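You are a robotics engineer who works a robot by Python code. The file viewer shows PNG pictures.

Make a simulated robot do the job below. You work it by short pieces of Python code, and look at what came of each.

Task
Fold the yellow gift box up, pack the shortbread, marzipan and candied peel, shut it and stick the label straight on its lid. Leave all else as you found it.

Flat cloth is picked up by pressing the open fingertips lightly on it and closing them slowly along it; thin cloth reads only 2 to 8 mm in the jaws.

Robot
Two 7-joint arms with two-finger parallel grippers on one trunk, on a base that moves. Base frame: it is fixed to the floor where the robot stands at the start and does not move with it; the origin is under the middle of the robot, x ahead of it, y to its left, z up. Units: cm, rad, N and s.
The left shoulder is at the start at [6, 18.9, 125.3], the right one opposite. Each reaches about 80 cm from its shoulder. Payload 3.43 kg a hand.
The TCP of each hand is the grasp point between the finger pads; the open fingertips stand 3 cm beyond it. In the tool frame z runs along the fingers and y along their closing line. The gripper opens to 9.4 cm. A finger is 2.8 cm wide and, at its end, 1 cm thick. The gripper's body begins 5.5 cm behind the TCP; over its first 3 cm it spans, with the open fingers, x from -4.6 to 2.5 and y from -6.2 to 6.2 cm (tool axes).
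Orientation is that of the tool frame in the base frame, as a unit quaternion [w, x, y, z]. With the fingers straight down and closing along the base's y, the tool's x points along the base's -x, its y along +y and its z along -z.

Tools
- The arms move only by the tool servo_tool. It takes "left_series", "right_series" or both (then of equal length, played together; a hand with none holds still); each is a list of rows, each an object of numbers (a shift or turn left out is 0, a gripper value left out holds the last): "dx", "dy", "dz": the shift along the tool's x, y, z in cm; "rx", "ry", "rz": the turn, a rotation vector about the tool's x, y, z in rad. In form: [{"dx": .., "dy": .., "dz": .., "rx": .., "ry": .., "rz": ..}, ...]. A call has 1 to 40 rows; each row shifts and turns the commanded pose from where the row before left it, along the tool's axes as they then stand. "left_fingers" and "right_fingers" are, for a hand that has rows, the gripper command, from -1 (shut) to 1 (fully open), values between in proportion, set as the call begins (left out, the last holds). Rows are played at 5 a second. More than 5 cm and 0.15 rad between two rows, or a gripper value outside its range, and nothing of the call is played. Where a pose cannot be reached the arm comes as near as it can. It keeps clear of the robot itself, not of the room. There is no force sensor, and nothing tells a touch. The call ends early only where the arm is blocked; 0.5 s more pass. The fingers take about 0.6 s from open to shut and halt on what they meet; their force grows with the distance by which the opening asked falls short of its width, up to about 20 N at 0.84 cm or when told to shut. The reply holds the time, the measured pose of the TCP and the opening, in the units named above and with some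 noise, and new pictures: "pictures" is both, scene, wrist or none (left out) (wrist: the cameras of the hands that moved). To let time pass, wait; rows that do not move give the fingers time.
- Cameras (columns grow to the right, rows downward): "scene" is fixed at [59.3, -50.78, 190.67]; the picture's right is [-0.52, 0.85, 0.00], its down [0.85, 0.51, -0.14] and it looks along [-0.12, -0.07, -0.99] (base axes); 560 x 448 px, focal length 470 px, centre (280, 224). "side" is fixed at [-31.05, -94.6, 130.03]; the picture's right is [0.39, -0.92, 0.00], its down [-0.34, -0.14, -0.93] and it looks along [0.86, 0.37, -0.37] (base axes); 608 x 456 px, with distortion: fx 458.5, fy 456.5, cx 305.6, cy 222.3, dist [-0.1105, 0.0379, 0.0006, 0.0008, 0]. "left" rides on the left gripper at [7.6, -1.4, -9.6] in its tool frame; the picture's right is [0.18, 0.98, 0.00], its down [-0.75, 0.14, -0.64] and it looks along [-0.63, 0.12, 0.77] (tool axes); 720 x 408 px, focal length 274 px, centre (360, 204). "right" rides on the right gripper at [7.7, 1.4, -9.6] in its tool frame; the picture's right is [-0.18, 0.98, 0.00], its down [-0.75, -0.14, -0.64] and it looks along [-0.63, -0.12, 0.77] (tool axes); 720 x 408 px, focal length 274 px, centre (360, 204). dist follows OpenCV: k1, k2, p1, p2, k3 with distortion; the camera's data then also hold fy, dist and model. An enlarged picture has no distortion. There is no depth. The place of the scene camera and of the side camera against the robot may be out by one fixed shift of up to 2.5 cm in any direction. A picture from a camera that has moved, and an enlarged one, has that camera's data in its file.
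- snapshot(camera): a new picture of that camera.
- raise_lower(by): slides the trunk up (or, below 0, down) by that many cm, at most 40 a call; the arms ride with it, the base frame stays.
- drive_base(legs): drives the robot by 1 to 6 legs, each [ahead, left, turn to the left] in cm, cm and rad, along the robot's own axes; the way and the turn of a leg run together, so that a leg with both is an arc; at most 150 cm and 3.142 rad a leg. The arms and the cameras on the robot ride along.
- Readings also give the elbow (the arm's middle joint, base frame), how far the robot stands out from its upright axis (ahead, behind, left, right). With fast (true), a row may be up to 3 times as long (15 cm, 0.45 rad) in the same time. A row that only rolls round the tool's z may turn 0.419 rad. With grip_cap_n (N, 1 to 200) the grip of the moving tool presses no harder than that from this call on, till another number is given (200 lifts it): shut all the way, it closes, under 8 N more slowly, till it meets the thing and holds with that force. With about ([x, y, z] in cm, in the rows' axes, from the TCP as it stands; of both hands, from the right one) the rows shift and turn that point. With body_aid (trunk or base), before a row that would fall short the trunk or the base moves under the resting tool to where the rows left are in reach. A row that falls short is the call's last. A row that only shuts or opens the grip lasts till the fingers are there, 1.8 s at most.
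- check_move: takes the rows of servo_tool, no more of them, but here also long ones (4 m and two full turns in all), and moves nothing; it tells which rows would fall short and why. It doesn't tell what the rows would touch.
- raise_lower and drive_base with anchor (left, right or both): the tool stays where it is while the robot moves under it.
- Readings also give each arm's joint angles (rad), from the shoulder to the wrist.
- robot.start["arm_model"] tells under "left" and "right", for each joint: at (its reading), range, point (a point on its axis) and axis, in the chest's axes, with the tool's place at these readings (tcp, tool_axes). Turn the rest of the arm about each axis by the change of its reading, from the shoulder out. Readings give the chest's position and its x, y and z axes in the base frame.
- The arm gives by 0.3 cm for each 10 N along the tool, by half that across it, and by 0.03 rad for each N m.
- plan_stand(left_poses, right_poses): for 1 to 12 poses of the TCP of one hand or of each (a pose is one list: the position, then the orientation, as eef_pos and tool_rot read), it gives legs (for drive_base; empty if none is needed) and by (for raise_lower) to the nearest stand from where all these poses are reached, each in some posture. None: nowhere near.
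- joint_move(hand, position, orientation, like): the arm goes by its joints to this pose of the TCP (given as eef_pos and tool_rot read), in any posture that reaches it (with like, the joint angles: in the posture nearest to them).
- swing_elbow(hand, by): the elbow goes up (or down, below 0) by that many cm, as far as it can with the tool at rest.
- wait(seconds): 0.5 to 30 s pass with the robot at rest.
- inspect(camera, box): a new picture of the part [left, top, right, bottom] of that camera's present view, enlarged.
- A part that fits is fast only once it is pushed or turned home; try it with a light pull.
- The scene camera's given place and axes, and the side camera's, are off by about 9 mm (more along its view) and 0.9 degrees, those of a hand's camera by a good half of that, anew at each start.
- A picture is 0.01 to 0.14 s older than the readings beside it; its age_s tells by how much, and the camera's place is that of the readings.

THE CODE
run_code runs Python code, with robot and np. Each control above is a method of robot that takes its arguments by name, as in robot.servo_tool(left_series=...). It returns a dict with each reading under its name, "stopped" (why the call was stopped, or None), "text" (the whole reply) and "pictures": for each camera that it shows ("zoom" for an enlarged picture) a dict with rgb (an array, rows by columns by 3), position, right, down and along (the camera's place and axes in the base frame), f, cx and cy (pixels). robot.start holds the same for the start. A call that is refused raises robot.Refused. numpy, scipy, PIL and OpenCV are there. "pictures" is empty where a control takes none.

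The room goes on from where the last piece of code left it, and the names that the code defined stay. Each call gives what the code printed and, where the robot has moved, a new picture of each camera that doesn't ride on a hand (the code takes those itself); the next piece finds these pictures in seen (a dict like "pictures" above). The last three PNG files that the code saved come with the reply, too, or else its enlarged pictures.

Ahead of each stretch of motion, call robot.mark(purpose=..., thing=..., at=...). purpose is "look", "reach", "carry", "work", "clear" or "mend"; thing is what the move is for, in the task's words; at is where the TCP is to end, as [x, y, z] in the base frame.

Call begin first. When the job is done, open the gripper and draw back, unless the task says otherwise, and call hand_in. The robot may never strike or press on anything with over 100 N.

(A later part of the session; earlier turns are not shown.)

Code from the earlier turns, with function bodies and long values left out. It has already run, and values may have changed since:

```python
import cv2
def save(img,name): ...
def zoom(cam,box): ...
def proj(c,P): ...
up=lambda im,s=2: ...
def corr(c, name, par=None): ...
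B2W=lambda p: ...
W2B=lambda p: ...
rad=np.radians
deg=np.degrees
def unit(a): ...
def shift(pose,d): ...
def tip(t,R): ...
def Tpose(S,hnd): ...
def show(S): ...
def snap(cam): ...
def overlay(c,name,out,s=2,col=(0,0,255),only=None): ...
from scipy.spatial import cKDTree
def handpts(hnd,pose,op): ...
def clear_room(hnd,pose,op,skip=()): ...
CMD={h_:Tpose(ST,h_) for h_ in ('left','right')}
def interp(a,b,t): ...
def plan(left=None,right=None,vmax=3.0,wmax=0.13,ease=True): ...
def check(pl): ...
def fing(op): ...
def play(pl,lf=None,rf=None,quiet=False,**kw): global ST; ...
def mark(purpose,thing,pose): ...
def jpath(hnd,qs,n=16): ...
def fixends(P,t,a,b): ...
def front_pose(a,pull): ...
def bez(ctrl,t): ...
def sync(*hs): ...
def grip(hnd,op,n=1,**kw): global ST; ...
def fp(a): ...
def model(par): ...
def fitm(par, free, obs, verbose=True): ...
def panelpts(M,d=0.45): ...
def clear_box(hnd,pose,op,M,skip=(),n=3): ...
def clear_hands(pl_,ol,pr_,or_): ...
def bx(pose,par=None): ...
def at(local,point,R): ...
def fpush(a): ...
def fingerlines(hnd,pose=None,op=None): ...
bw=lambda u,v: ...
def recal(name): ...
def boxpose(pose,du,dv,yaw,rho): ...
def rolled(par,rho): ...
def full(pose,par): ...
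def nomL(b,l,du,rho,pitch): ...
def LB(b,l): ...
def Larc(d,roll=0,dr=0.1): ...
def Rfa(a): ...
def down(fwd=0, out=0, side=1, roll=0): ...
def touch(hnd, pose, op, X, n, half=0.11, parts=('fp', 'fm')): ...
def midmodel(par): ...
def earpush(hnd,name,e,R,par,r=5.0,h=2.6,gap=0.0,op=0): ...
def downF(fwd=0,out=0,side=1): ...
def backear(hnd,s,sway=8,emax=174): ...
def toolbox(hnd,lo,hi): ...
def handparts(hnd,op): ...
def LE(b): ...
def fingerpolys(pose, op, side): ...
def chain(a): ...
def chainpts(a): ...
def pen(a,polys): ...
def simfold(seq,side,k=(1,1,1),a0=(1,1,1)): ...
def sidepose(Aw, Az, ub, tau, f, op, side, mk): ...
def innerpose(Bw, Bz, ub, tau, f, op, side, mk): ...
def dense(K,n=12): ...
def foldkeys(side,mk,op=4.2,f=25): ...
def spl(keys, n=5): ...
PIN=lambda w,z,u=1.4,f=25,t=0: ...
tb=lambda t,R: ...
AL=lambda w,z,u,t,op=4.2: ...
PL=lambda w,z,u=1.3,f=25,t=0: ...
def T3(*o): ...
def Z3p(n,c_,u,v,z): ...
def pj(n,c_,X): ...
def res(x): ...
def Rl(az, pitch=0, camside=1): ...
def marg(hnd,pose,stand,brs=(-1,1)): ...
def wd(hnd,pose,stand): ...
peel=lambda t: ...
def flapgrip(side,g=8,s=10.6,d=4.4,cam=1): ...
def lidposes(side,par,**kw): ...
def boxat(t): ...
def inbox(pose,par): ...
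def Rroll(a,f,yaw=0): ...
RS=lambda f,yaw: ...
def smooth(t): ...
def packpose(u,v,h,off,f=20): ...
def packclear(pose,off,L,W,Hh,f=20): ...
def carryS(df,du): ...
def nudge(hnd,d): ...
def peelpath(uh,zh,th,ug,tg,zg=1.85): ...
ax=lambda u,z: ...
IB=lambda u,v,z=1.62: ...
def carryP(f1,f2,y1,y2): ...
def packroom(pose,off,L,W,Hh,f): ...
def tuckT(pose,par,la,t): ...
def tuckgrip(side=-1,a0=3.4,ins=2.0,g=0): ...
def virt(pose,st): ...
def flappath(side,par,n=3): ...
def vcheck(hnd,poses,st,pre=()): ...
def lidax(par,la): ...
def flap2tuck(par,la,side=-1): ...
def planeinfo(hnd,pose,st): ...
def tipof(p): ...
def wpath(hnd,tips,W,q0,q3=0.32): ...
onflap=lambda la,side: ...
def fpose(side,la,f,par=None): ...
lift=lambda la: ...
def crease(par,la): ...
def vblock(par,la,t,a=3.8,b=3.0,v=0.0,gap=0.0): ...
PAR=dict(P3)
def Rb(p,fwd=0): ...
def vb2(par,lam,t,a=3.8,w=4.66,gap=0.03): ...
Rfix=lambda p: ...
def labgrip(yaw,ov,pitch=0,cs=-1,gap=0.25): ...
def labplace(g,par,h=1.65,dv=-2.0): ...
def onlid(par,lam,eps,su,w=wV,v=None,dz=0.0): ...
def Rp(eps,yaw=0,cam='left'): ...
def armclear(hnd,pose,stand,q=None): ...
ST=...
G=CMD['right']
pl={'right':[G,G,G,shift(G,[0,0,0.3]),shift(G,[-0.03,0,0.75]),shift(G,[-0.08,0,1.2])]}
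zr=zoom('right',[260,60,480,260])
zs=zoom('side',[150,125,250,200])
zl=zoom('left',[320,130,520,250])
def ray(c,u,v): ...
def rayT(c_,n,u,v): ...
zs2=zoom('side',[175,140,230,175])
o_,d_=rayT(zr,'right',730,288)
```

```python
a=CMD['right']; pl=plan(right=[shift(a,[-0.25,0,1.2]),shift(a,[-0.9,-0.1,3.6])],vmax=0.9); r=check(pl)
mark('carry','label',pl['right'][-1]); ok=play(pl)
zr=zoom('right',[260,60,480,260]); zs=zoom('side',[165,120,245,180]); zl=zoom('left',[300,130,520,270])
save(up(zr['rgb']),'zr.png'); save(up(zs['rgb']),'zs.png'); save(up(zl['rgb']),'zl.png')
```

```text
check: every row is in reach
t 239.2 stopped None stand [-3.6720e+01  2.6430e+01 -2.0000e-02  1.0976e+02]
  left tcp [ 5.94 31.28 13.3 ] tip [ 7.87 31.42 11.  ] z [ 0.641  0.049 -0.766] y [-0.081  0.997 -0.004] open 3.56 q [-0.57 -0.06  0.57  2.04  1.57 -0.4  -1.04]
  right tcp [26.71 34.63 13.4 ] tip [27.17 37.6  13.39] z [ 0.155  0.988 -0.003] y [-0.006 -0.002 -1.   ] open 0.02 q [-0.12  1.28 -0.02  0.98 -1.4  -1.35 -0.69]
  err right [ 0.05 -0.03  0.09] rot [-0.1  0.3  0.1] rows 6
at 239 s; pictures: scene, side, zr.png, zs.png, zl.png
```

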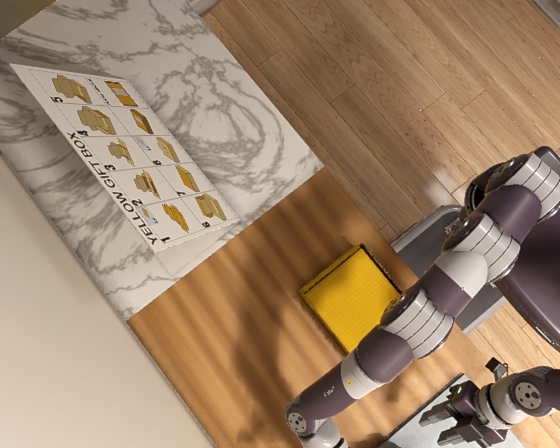

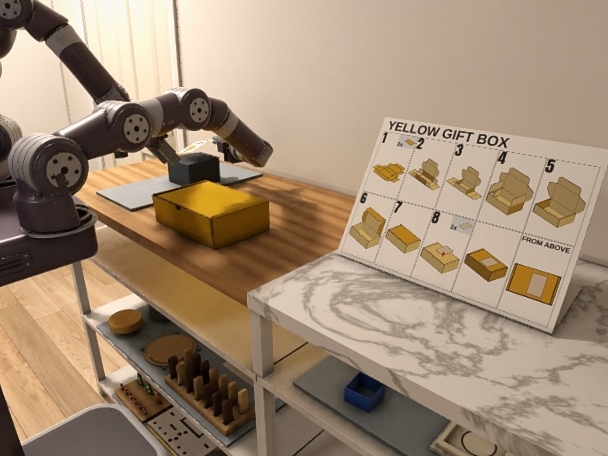

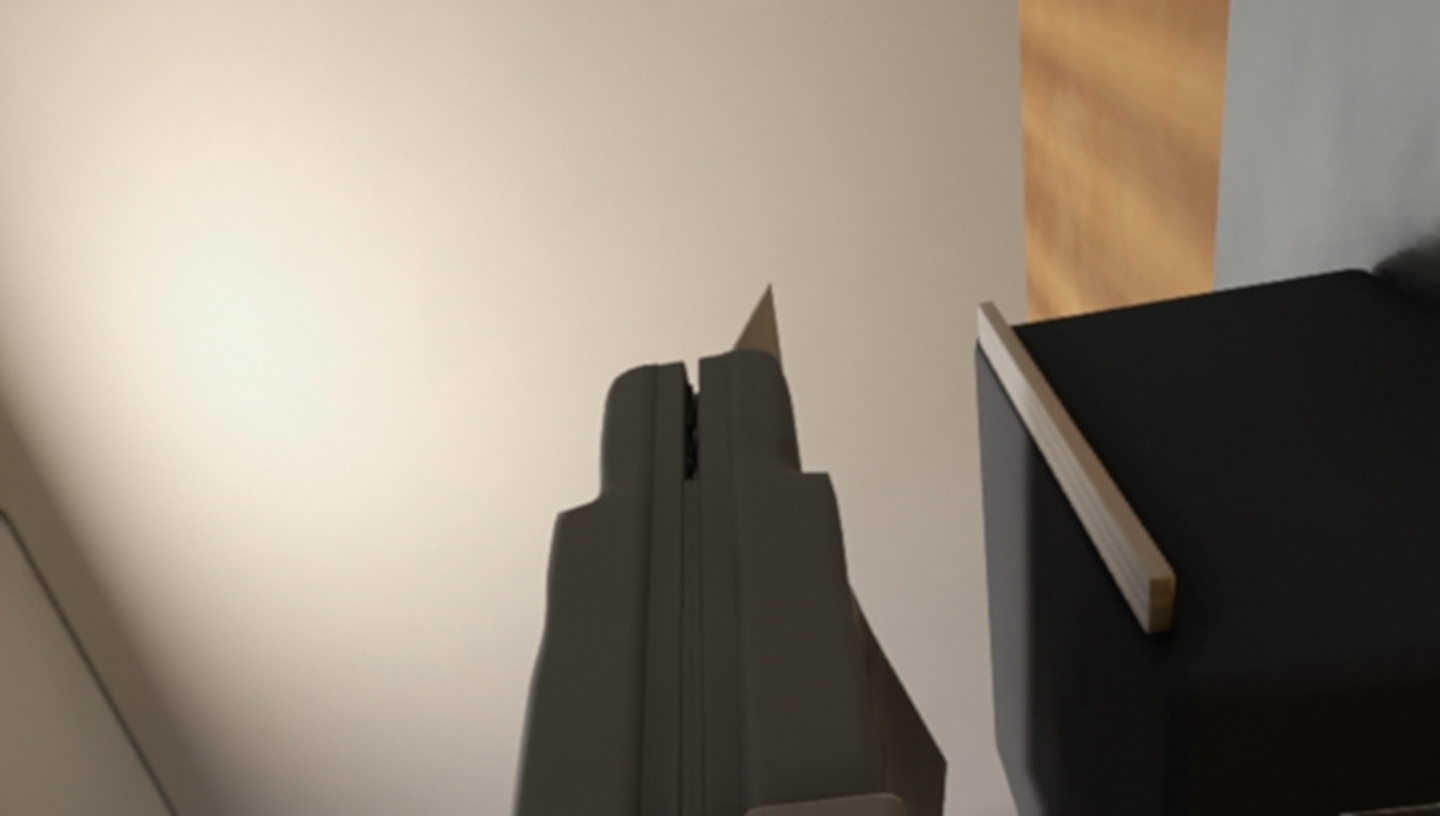

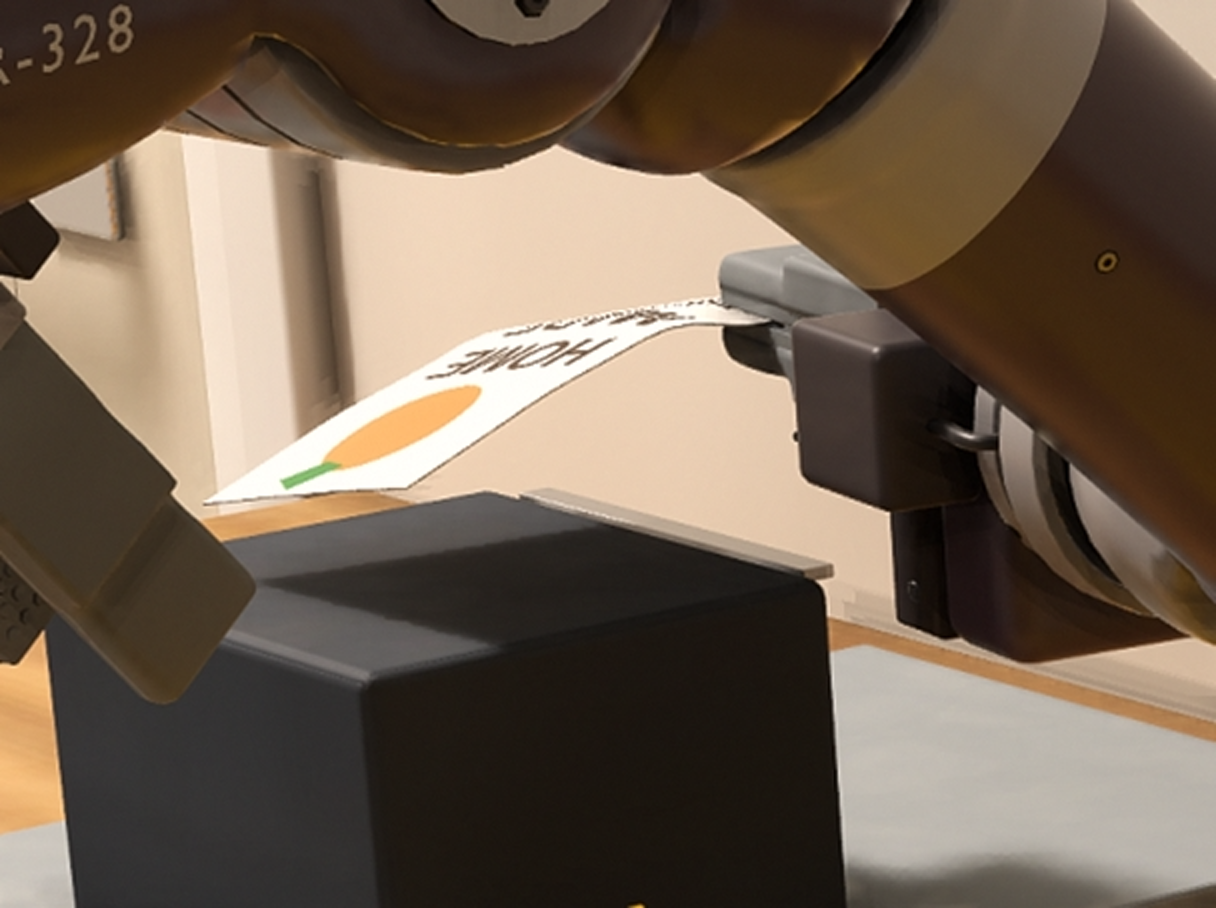

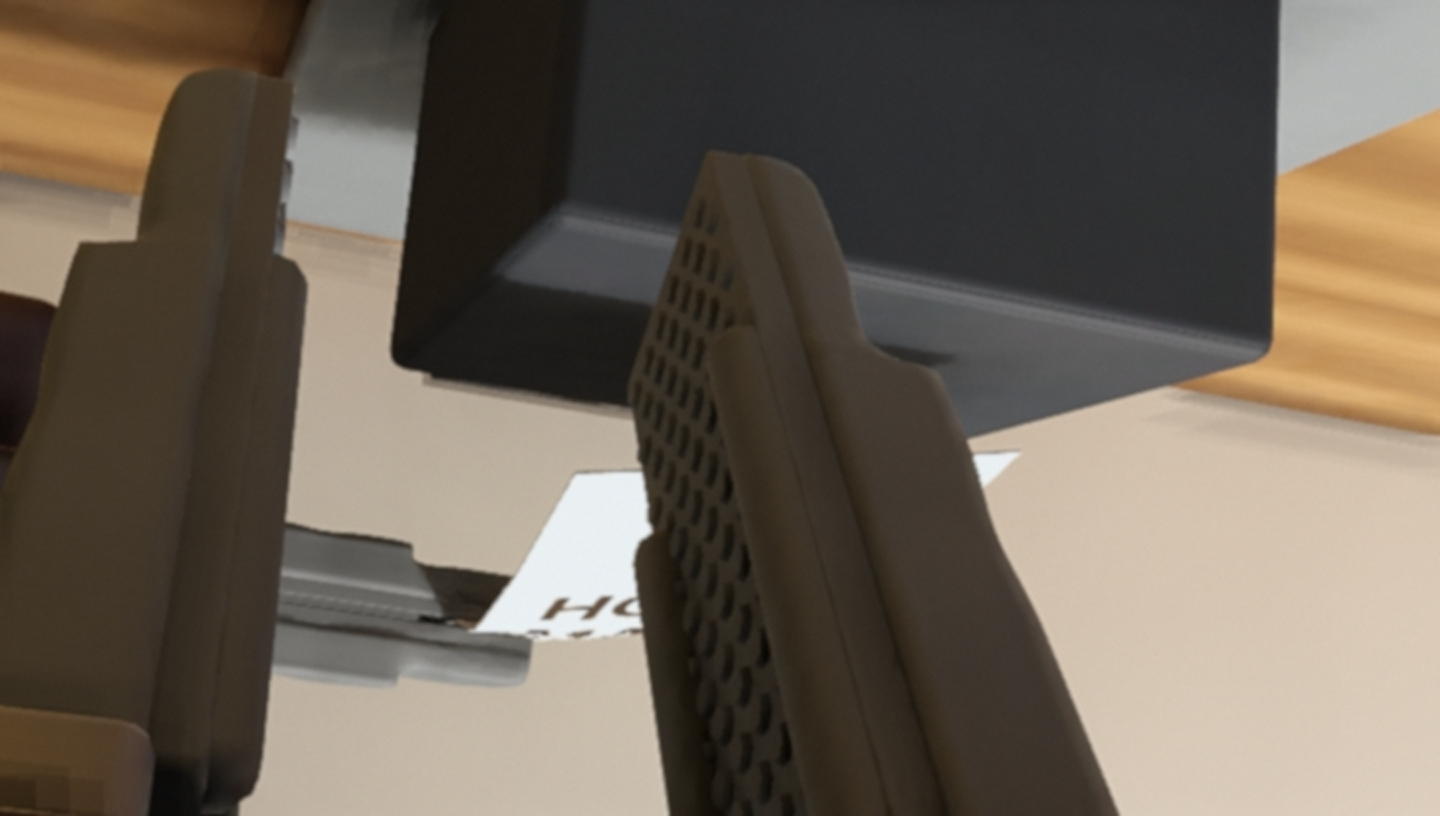

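```python
NR=T3(('side',zs,410,487),('left',zl,575,472)); NL=T3(('side',zs,204,503),('left',zl,1021,452)); print(NR,NL,np.linalg.norm(NR[0]-NL[0]))
o_,d_=rayT(zr,'right',770,284); FL=(o_+d_*(43.15-o_[1])/d_[1]); print(FL.round(2))
hp=Tpose(ST,'right'); print('tip',tipof(hp).round(2)); LOC={k:hp[1].T@(np.array(p)-hp[0]) for k,p in dict(NR=NR[0],NL=NL[0],FL=FL,FR=tipof(hp)+[0.15,-1.95,0]).items()}
za=zoom('scene',[280,225,460,405]); zb=zoom('side',[140,165,280,260]); PAR.update(la=181.4-PAR['ba'],tk=90,fa=84.3); M=model(PAR)
save(overlay(za,'scene',M,only=('lid','out','front','back')),'za.png'); save(overlay(zb,'side',M,only=('lid','out','front','back')),'zb.png')
```

```text
(array([16.68, 35.32, 11.41]), array([0.09, 0.09])) (array([16.66, 42.71,  9.94]), array([0.1, 0.1])) 7.534812539141237
[27.48 43.15 12.22]
tip [27.17 37.6  13.39]
at 239 s; pictures: za.png, zb.png
```

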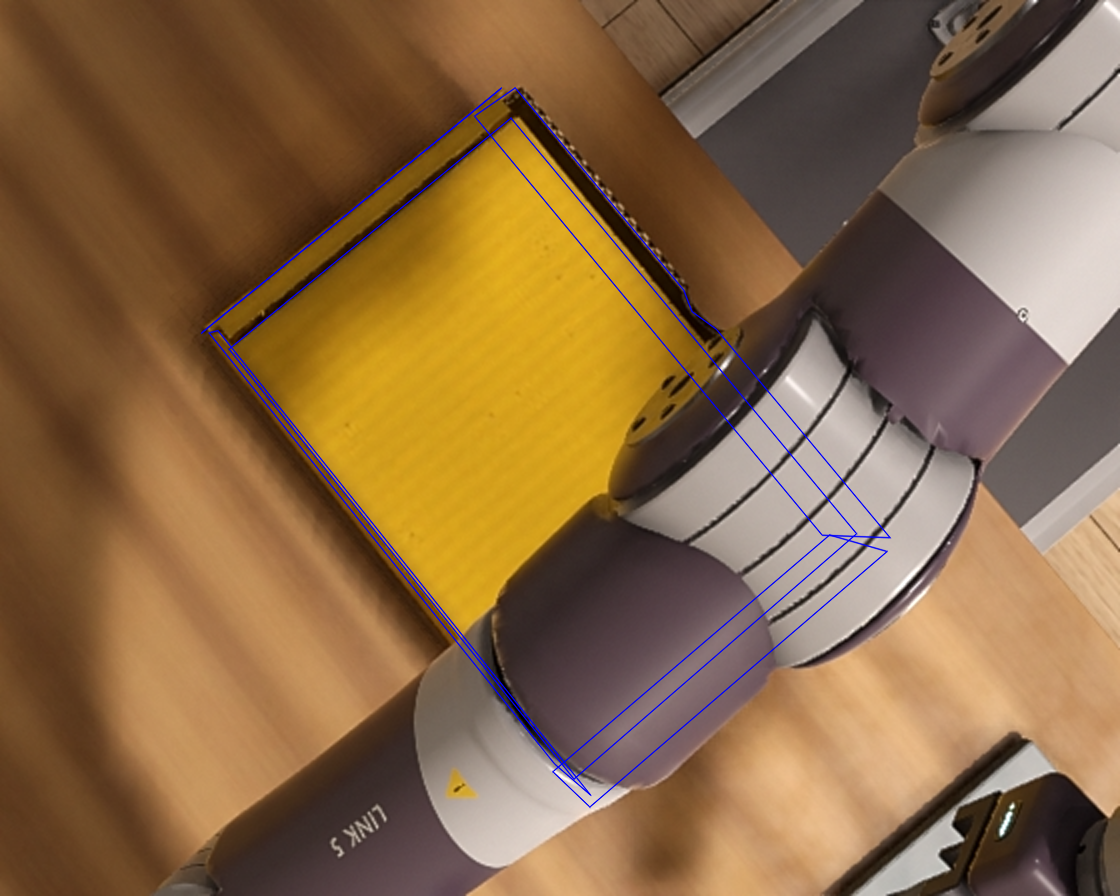

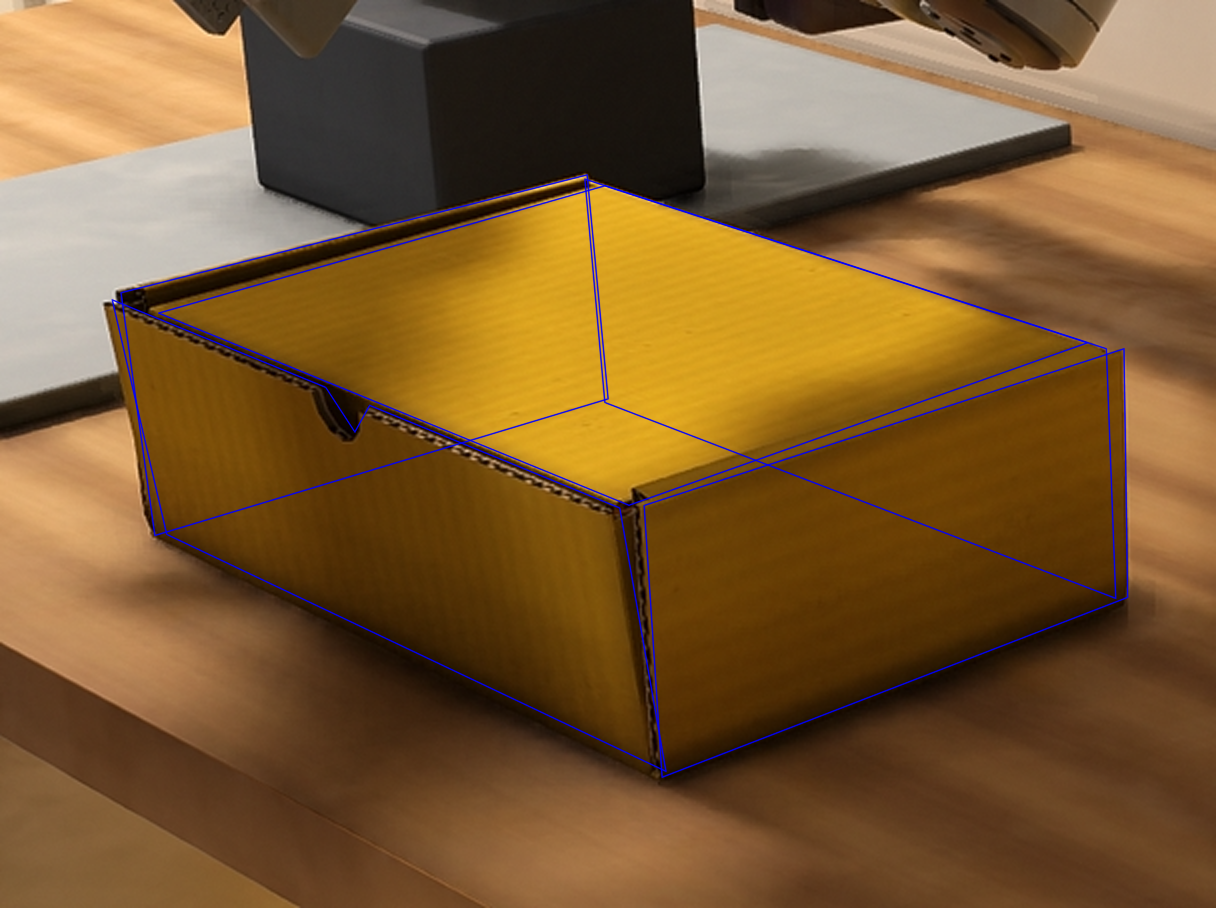

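```python
PAR.update(du=3.05); MC=midmodel(PAR)
lidz=lambda u:7.31+0.11-(10.62-u)*np.tan(rad(1.4))
LC=np.array([3.13,6.37]); LL_,LW_=11.3,7.55
TNL=np.array([LC[0]-LL_/2,LC[1]+LW_/2,lidz(LC[0]-LL_/2)])
RP12=Rl(81,12,-1)
PF=tip([LC[0]+LL_/2-0.15-0.08,LC[1]-LW_/2+1.95-0.03,8.66],RP12)
HV=at(LOC['NL'],TNL+[0,0,1.1],RP12); print('final',tipof(PF).round(2),'hover',tipof(HV).round(2),clear_box('right',PF,0,MC,n=3),clear_room('right',PF,0),clear_box('right',HV,0,MC,n=2))
k0=CMD['right']
RPp=spl([k0,tip([24.8,27,15],interp(k0,HV,0.3)[1]),tip([15.5,13,15],interp(k0,HV,0.8)[1]),shift(HV,[1.2,0.6,1.0]),HV],4)
Rr=plan(right=RPp,vmax=[2.8]*11+[1.6]*5)['right']
RL=Rp(60,-20,'under'); k0=CMD['left']; LH=tip([-2.2,8.0,13.5],RL)
LPp=spl([k0,tip([3.0,27,13.5],interp(k0,LH,0.25)[1]),tip([-2.5,18,14.5],interp(k0,LH,0.7)[1]),LH],4)
Ll=plan(left=LPp,vmax=2.2)['left']; print(len(Rr),len(Ll))
N=len(Rr)+1; Rr=Rr+[Rr[-1]]; Ll=[CMD['left']]*(N-len(Ll))+Ll
def labpts(p):
    C=np.array([p[0]+p[1]@LOC[k] for k in ('FR','FL','NL','NR')]); s,t=np.meshgrid(np.linspace(0,1,10),np.linspace(0,1,14)); s=s.reshape(-1,1); t=t.reshape(-1,1)
    return (1-t)*((1-s)*C[0]+s*C[1])+t*((1-s)*C[3]+s*C[2])
for a,b in zip(Ll,Rr):
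    X=labpts(b); H=np.vstack(list(handpts('left',a,3.6).values()))
    print(tipof(b).round(1),'lab z %.1f'%X[:,2].min(),'toL %.1f'%cKDTree(H).query(X)[0].min(),clear_box('right',b,0,MC,n=1),clear_room('right',b,0),tipof(a).round(1),clear_box('left',a,3.6,MC,n=1),clear_hands(a,3.6,b,0)[0])
pl={'left':Ll,'right':Rr}; r=check(pl)
ex={'left':[Ll[i] for i in range(0,N,2)]+[LH,tip([-1.5,6.4,8],RL),tip([3,6.4,8],RL),tip([3,6.4,8],RL),tip([8.5,6.4,8],RL)],'right':[Rr[i] for i in range(0,N,2)]+[PF,PF,PF,shift(PF,-4*RP12[:,2]),shift(PF,-4*RP12[:,2]+[0,0,2])]}
r=check(ex)
```

```text
final [8.55 4.51 8.66] hover [ 8.09  5.8  12.34] [(0.4, 'fp', 'lid'), (0.5, 'body', 'outR'), (0.8, 'fp', 'back')] (3.07, 'wrist', 'card1') [(1.8, 'body', 'inR'), (2.0, 'body', 'outR')]
16 14
[27.  36.3 13.6] lab z 10.0 toL 7.6 [(9.1, 'wrist', 'back')] (3.74, 'fp', 'disp') [ 8.  31.5 11. ] [(8.8, 'fm', 'outL')] 11.7
[26.6 33.6 14.1] lab z 10.5 toL 7.0 [(9.1, 'wrist', 'back')] (4.71, 'fp', 'disp') [ 8.  31.5 11. ] [(8.8, 'fm', 'outL')] 11.8
[26.  30.9 14.5] lab z 10.9 toL 6.3 [(9.1, 'wrist', 'back')] (5.78, 'fp', 'disp') [ 8.  31.5 11. ] [(8.8, 'fm', 'outL')] 12.5
[25.2 28.2 14.9] lab z 11.2 toL 6.2 [(8.9, 'wrist', 'lid')] (7.63, 'fp', 'disp') [ 7.2 30.9 11.4] [(8.4, 'fm', 'outL')] 13.6
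[24.2 25.7 15.1] lab z 11.4 toL 6.8 [(8.5, 'wrist', 'back')] (9.73, 'fp', 'disp') [ 5.7 29.6 12.3] [(7.7, 'fm', 'outL')] 14.7
[22.9 23.2 15.3] lab z 11.5 toL 7.2 [(8.1, 'wrist', 'back')] (11.05, 'body', 'table') [ 4.2 28.2 13. ] [(7.1, 'fm', 'outL')] 15.6
[21.4 20.9 15.3] lab z 11.5 toL 7.5 [(7.6, 'body', 'back')] (11.26, 'body', 'table') [ 2.7 26.7 13.6] [(6.6, 'fm', 'outL')] 16.2
[19.8 18.6 15.3] lab z 11.4 toL 7.6 [(6.6, 'body', 'back')] (11.41, 'body', 'table') [ 1.3 25.  14. ] [(6.2, 'fm', 'outL')] 16.5
[18.2 16.3 15.3] lab z 11.3 toL 7.5 [(5.6, 'body', 'back')] (10.97, 'wrist', 'card2') [ 0.  23.3 14.3] [(6.1, 'fm', 'inL')] 16.4
[16.4 14.2 15.1] lab z 11.1 toL 7.3 [(4.8, 'body', 'back')] (8.91, 'wrist', 'card2') [-1.1 21.4 14.4] [(6.3, 'fm', 'inL')] 15.9
[14.7 12.  14.9] lab z 10.8 toL 6.8 [(4.1, 'body', 'lid')] (7.15, 'wrist', 'card2') [-2.  19.4 14.5] [(6.6, 'fm', 'inL')] 15.2
[12.8  9.9 14.6] lab z 10.5 toL 6.2 [(3.9, 'body', 'back')] (5.79, 'wrist', 'card2') [-2.6 17.3 14.5] [(6.4, 'fp', 'inL')] 14.2
[11.   7.9 14.1] lab z 10.0 toL 5.5 [(3.5, 'body', 'back')] (5.16, 'wrist', 'card2') [-2.9 15.1 14.3] [(6.4, 'fm', 'front')] 12.7
[ 9.6  6.7 13.5] lab z 9.4 toL 4.9 [(3.0, 'body', 'inR')] (5.3, 'wrist', 'card2') [-2.9 13.  14.1] [(6.2, 'fm', 'front')] 11.2
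[ 8.5  6.  12.7] lab z 8.6 toL 4.3 [(2.2, 'body', 'inR')] (5.78, 'wrist', 'card2') [-2.7 10.9 13.9] [(6.0, 'fm', 'front')] 9.5
[ 8.1  5.8 12.3] lab z 8.2 toL 3.4 [(1.8, 'body', 'inR')] (6.0, 'wrist', 'card2') [-2.3  8.7 13.6] [(5.7, 'fm', 'front')] 8.3
[ 8.1  5.8 12.3] lab z 8.2 toL 3.1 [(1.8, 'body', 'inR')] (6.0, 'wrist', 'card2') [-2.2  8.  13.5] [(5.7, 'fm', 'front')] 7.9
check: every row is in reach
check: every row is in reach
at 239 s; pictures: scene, side
```

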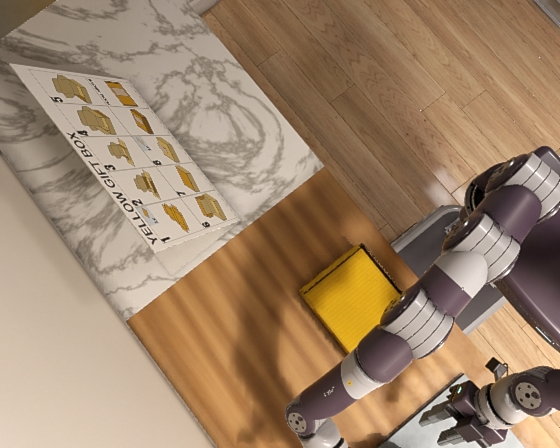

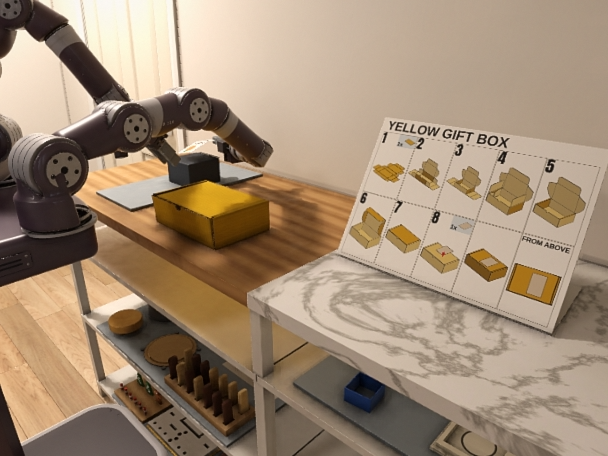

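```python
HV=shift(HV,[0,0,0.35]); k0=CMD['right']
RPp=spl([k0,tip([24.8,27,15],interp(k0,HV,0.3)[1]),tip([15.5,13,15],interp(k0,HV,0.8)[1]),shift(HV,[1.2,0.6,0.8]),HV],4)
Rr=plan(right=RPp,vmax=[2.8]*11+[1.4]*5)['right']
k0=CMD['left']; LH=tip([-4.3,7.6,12.5],RL)
LPp=spl([k0,tip([2.5,27,13.3],interp(k0,LH,0.25)[1]),tip([-3.3,18,13.8],interp(k0,LH,0.7)[1]),LH],4)
Ll=plan(left=LPp,vmax=2.3)['left']; N=max(len(Rr),len(Ll)+2); Rr+=[Rr[-1]]*(N-len(Rr)); Ll=[CMD['left']]*(N-len(Ll))+Ll
print(min(cKDTree(np.vstack(list(handpts('left',a,3.6).values()))).query(labpts(b))[0].min() for a,b in zip(Ll,Rr)))
pl={'left':Ll,'right':Rr}; r=check(pl)
if r['text'].startswith('every'):
    mark('carry','label',HV); ok=play(pl)
    za=zoom('scene',[295,240,445,390]); zb=zoom('side',[140,150,280,255]); l=snap('left')
    def tgt(im,c,n):
        X=np.array([[LC[0]+a*LL_/2,LC[1]+b*LW_/2,lidz(LC[0]+a*LL_/2)] for a,b in ((-1,-1),(-1,1),(1,1),(1,-1))]); px=proj(corr(c,n),B2W(X))*2-0.5
        cv2.polylines(im,[np.round(px*8).astype(np.int32)],True,(255,0,0),1,cv2.LINE_AA,3); return im
    M=model(PAR)
    save(tgt(overlay(za,'scene',M,only=('lid',)),za,'scene'),'za.png'); save(tgt(overlay(zb,'side',M,only=('lid',)),zb,'side'),'zb.png'); save(tgt(overlay(l,'left',M,only=('lid',)),l,'left'),'l.png')
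```

```text
2.691107739297049
check: every row is in reach
t 243.8 stopped None stand [-3.6750e+01  2.6180e+01 -2.0000e-02  1.0968e+02]
  left tcp [-6.03  7.99 15.04] tip [-4.61  7.48 12.45] z [ 0.472 -0.17  -0.865] y [0.341 0.94  0.001] open 3.56 q [-1.15  0.33  0.13  1.9   2.37 -0.54 -1.72]
  right tcp [ 7.66  2.69 13.11] tip [ 8.13  5.59 12.5 ] z [ 0.154  0.967 -0.203] y [-0.036 -0.2   -0.979] open 0.02 q [ 0.61  0.75  0.24  1.61 -2.06 -1.61 -1.09]
  err left [-0.32 -0.13 -0.06] rot [ 0.  -0.2  0.1] rows 17
  err right [ 0.03 -0.22 -0.2 ] rot [ 0.3  0.2 -0.1] rows 17
at 244 s; pictures: scene, side, za.png, zb.png, l.png
```

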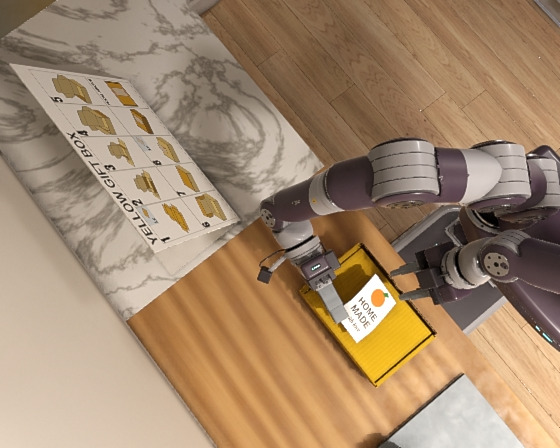

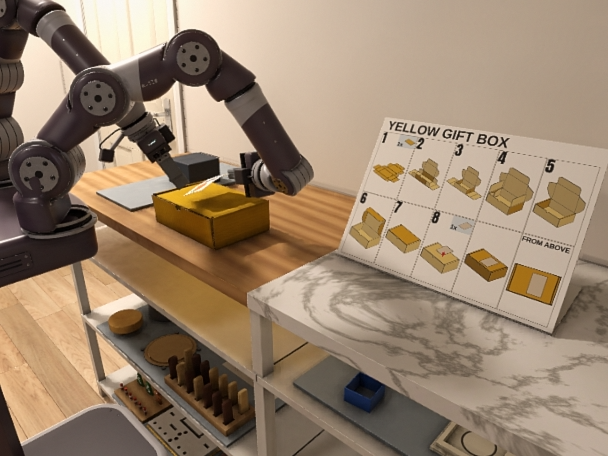

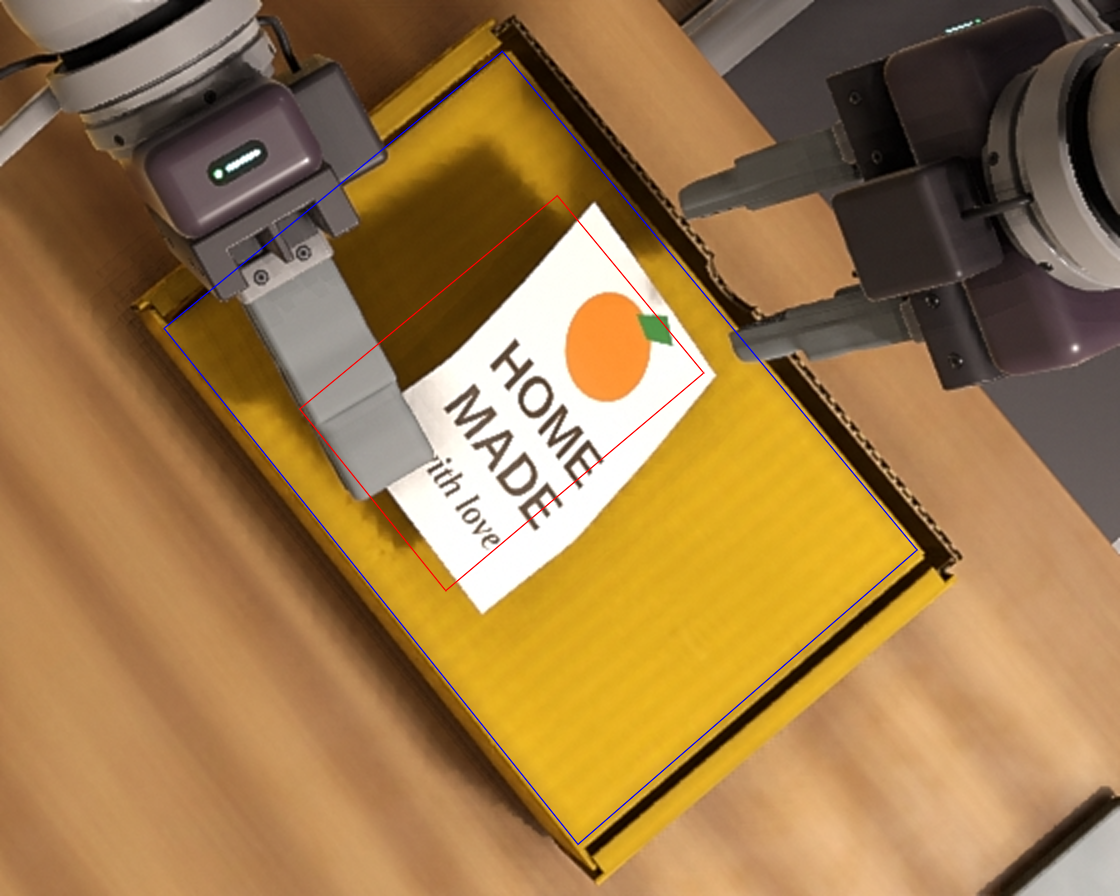

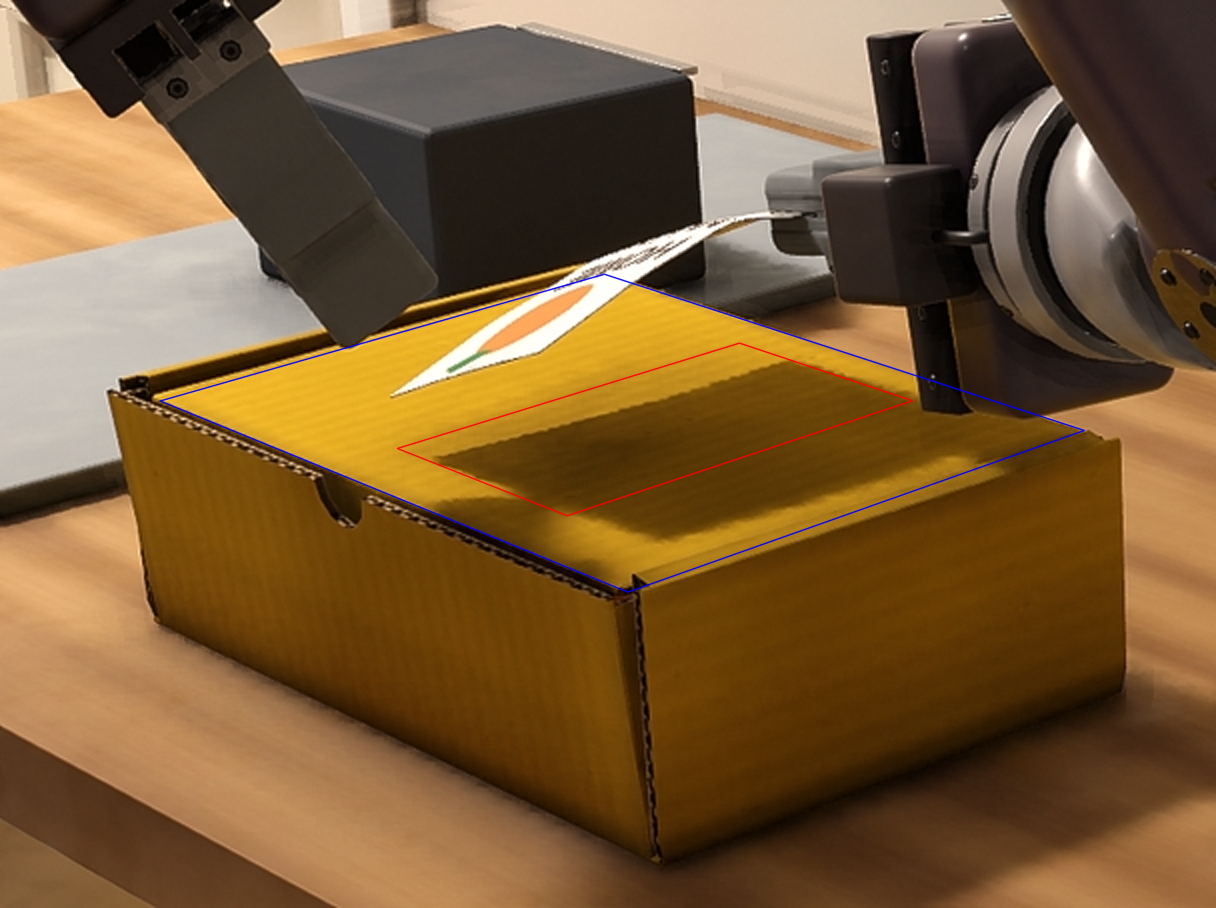

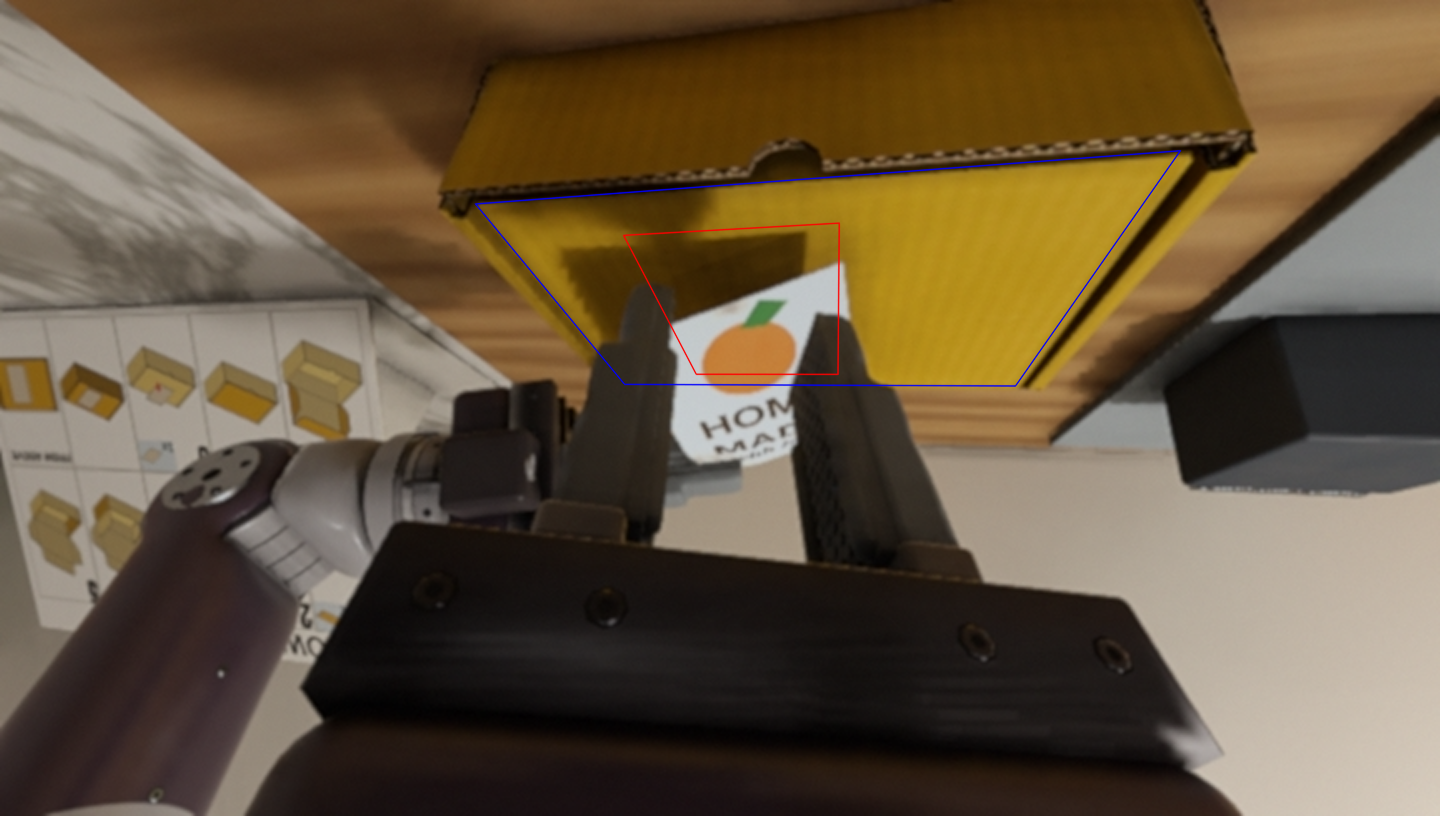

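```python
NL=T3(('scene',za,715,375),('side',zb,391,397),('left',l,843,262)); NR=T3(('scene',za,595,202),('side',zb,540,353)); print(NL,NR,np.linalg.norm(NL[0]-NR[0]))
print('FL',[Z3p('scene',za,482,613,z_) for z_ in (10,10.3)],'finger corners',Z3p('scene',za,357,499,13.3),Z3p('scene',za,434,457,13.3))
hp=Tpose(ST,'right'); print([ (hp[0]+hp[1]@np.array([x_,-0.7,3])).round(2) for x_ in (1.4,-1.4)])
C=[Z3p('scene',za,*p,z_) for p,z_ in (((503,50),7.05),((926,553),7.05),((587,847),7.42),((165,326),7.42))]; print(C,np.mean(C,0))
print('yaw',deg(np.arctan2(C[3][1]-C[0][1],C[3][0]-C[0][0])),deg(np.arctan2(C[2][1]-C[1][1],C[2][0]-C[1][0])),-deg(np.arctan2(C[1][0]-C[0][0],C[1][1]-C[0][1])),-deg(np.arctan2(C[2][0]-C[3][0],C[2][1]-C[3][1])))
print('far edge dir',Z3p('scene',za,388,489,12.0),Z3p('scene',za,482,613,10.2))
print('walls',[Z3p('scene',za,*p,7.35) for p in ((130,305),(599,884),(493,20),(955,578))])
print(TNL)
```

```text
(array([-2.49, 10.23,  8.54]), array([0.05, 0.04, 0.07])) (array([-2.56,  3.14, 11.28]), array([0.02, 0.02])) 7.601355142341397
FL [array([ 8.48, 10.97, 10.  ]), array([ 8.5 , 10.92, 10.3 ])] finger corners [ 9.51  5.33 13.3 ] [ 6.83  5.84 13.3 ]
[array([ 9.53,  5.5 , 13.18]), array([ 6.77,  5.95, 13.19])]
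[array([-4.28, -2.32,  7.05]), array([-4.44, 19.21,  7.05]), array([10.42, 19.22,  7.42]), array([10.56, -2.32,  7.42])] [3.065  8.4475 7.235 ]
yaw 0.0 0.0385570463419353 0.4257852283431562 0.3723907234286153
far edge dir [ 8.48  5.86 12.  ] [ 8.5  10.93 10.2 ]
walls [array([11.03, -3.58,  7.35]), array([10.86, 20.36,  7.35]), array([-4.61, -3.32,  7.35]), array([-4.59, 20.34,  7.35])]
[-2.52       10.145       7.09886532]
at 244 s; pictures: none, as the robot has not moved
```

```python
nudge('right',[0.03,-0.2,-0.15]); nudge('left',[-0.2,-0.13,-0.05])
LC=np.array([3.07,6.57]); PF=tip([8.51,4.71,8.66],RP12); t0=tipof(CMD['right']); print(t0)
off=np.array([t0[0]-0.08-8.51,t0[1]-4.71]); zt=t0[2]-1.44
Rr=[tip([t0[0]-0.03,t0[1],t0[2]-0.45],RP12),tip([t0[0]-0.07,t0[1],t0[2]-1.1],RP12)]
for z_ in (zt-0.25,zt-0.85,zt-1.45,zt-1.95,8.8,8.66):
    d=z_-7.1; k=(d*d-1.56**2)/((zt-7.1)**2-1.56**2); Rr.append(tip([8.51+off[0]*k,4.71+off[1]*k,z_],RP12))
def dab(u,z,v=None,R=None): return at([1.3,0,2.95],[u,LC[1] if v is None else v,z],RL if R is None else R)
D0=dab(-1.0,9.3); k0=CMD['left']; Ll=[k0]*4+[interp(k0,D0,s_) for s_ in (0.2,0.55,0.88,1.0)]
for p in Rr: print(tipof(p).round(2),clear_box('right',p,0,midmodel({**PAR,'dv':8.5}),n=2))
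pl={'left':Ll,'right':Rr}; r=check(pl)
if r['text'].startswith('every'):
    mark('carry','label',PF); ok=play(pl)
    za=zoom('scene',[295,240,445,390]); zb=zoom('side',[140,150,280,255]); l=snap('left'); LC0=LC.copy(); LC=np.array([3.07,6.45])
    save(tgt(up(za['rgb']).copy(),za,'scene'),'za.png'); save(tgt(up(zb['rgb']).copy(),zb,'side'),'zb.png'); save(tgt(up(l['rgb']).copy(),l,'left'),'l.png'); LC=LC0
```

```text
[ 8.12252687  5.60085365 12.53587626]
[ 8.09  5.6  12.09] [(1.7, 'body', 'inR'), (1.7, 'body', 'outR')]
[ 8.05  5.6  11.44] [(1.1, 'body', 'inR'), (1.1, 'body', 'outR')]
[ 8.11  5.47 10.85] [(0.5, 'body', 'outR'), (0.7, 'body', 'inR')]
[ 8.25  5.2  10.25] [(0.3, 'body', 'outR'), (0.8, 'body', 'inR')]
[8.37 4.98 9.65] [(0.4, 'body', 'outR'), (0.9, 'body', 'inR')]
[8.45 4.83 9.15] [(0.4, 'body', 'outR'), (0.9, 'fp', 'lid')]
[8.49 4.74 8.8 ] [(0.4, 'body', 'outR'), (0.6, 'fp', 'lid')]
[8.51 4.71 8.66] [(0.4, 'body', 'outR'), (0.4, 'fp', 'lid')]
check: every row is in reach
t 245.9 stopped None stand [-3.6740e+01  2.6170e+01 -2.0000e-02  1.0968e+02]
  left tcp [-1.55  6.7  12.47] tip [-0.14  6.19  9.88] z [ 0.472 -0.17  -0.865] y [0.341 0.94  0.001] open 3.56 q [-1.06  0.46  0.12  1.79  2.36 -0.48 -1.78]
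  right tcp [7.89 2.   9.38] tip [8.35 4.9  8.77] z [ 0.154  0.967 -0.203] y [-0.036 -0.2   -0.979] open 0.02 q [ 0.61  0.86  0.26  1.53 -2.07 -1.6  -1.13]
  err left [-0.23  0.01 -0.03] rot [ 0.  -0.2  0.1] rows 8
  err right [-0.17  0.19  0.1 ] rot [ 0.3  0.2 -0.1] rows 8
at 246 s; pictures: scene, side, za.png, zb.png, l.png
```

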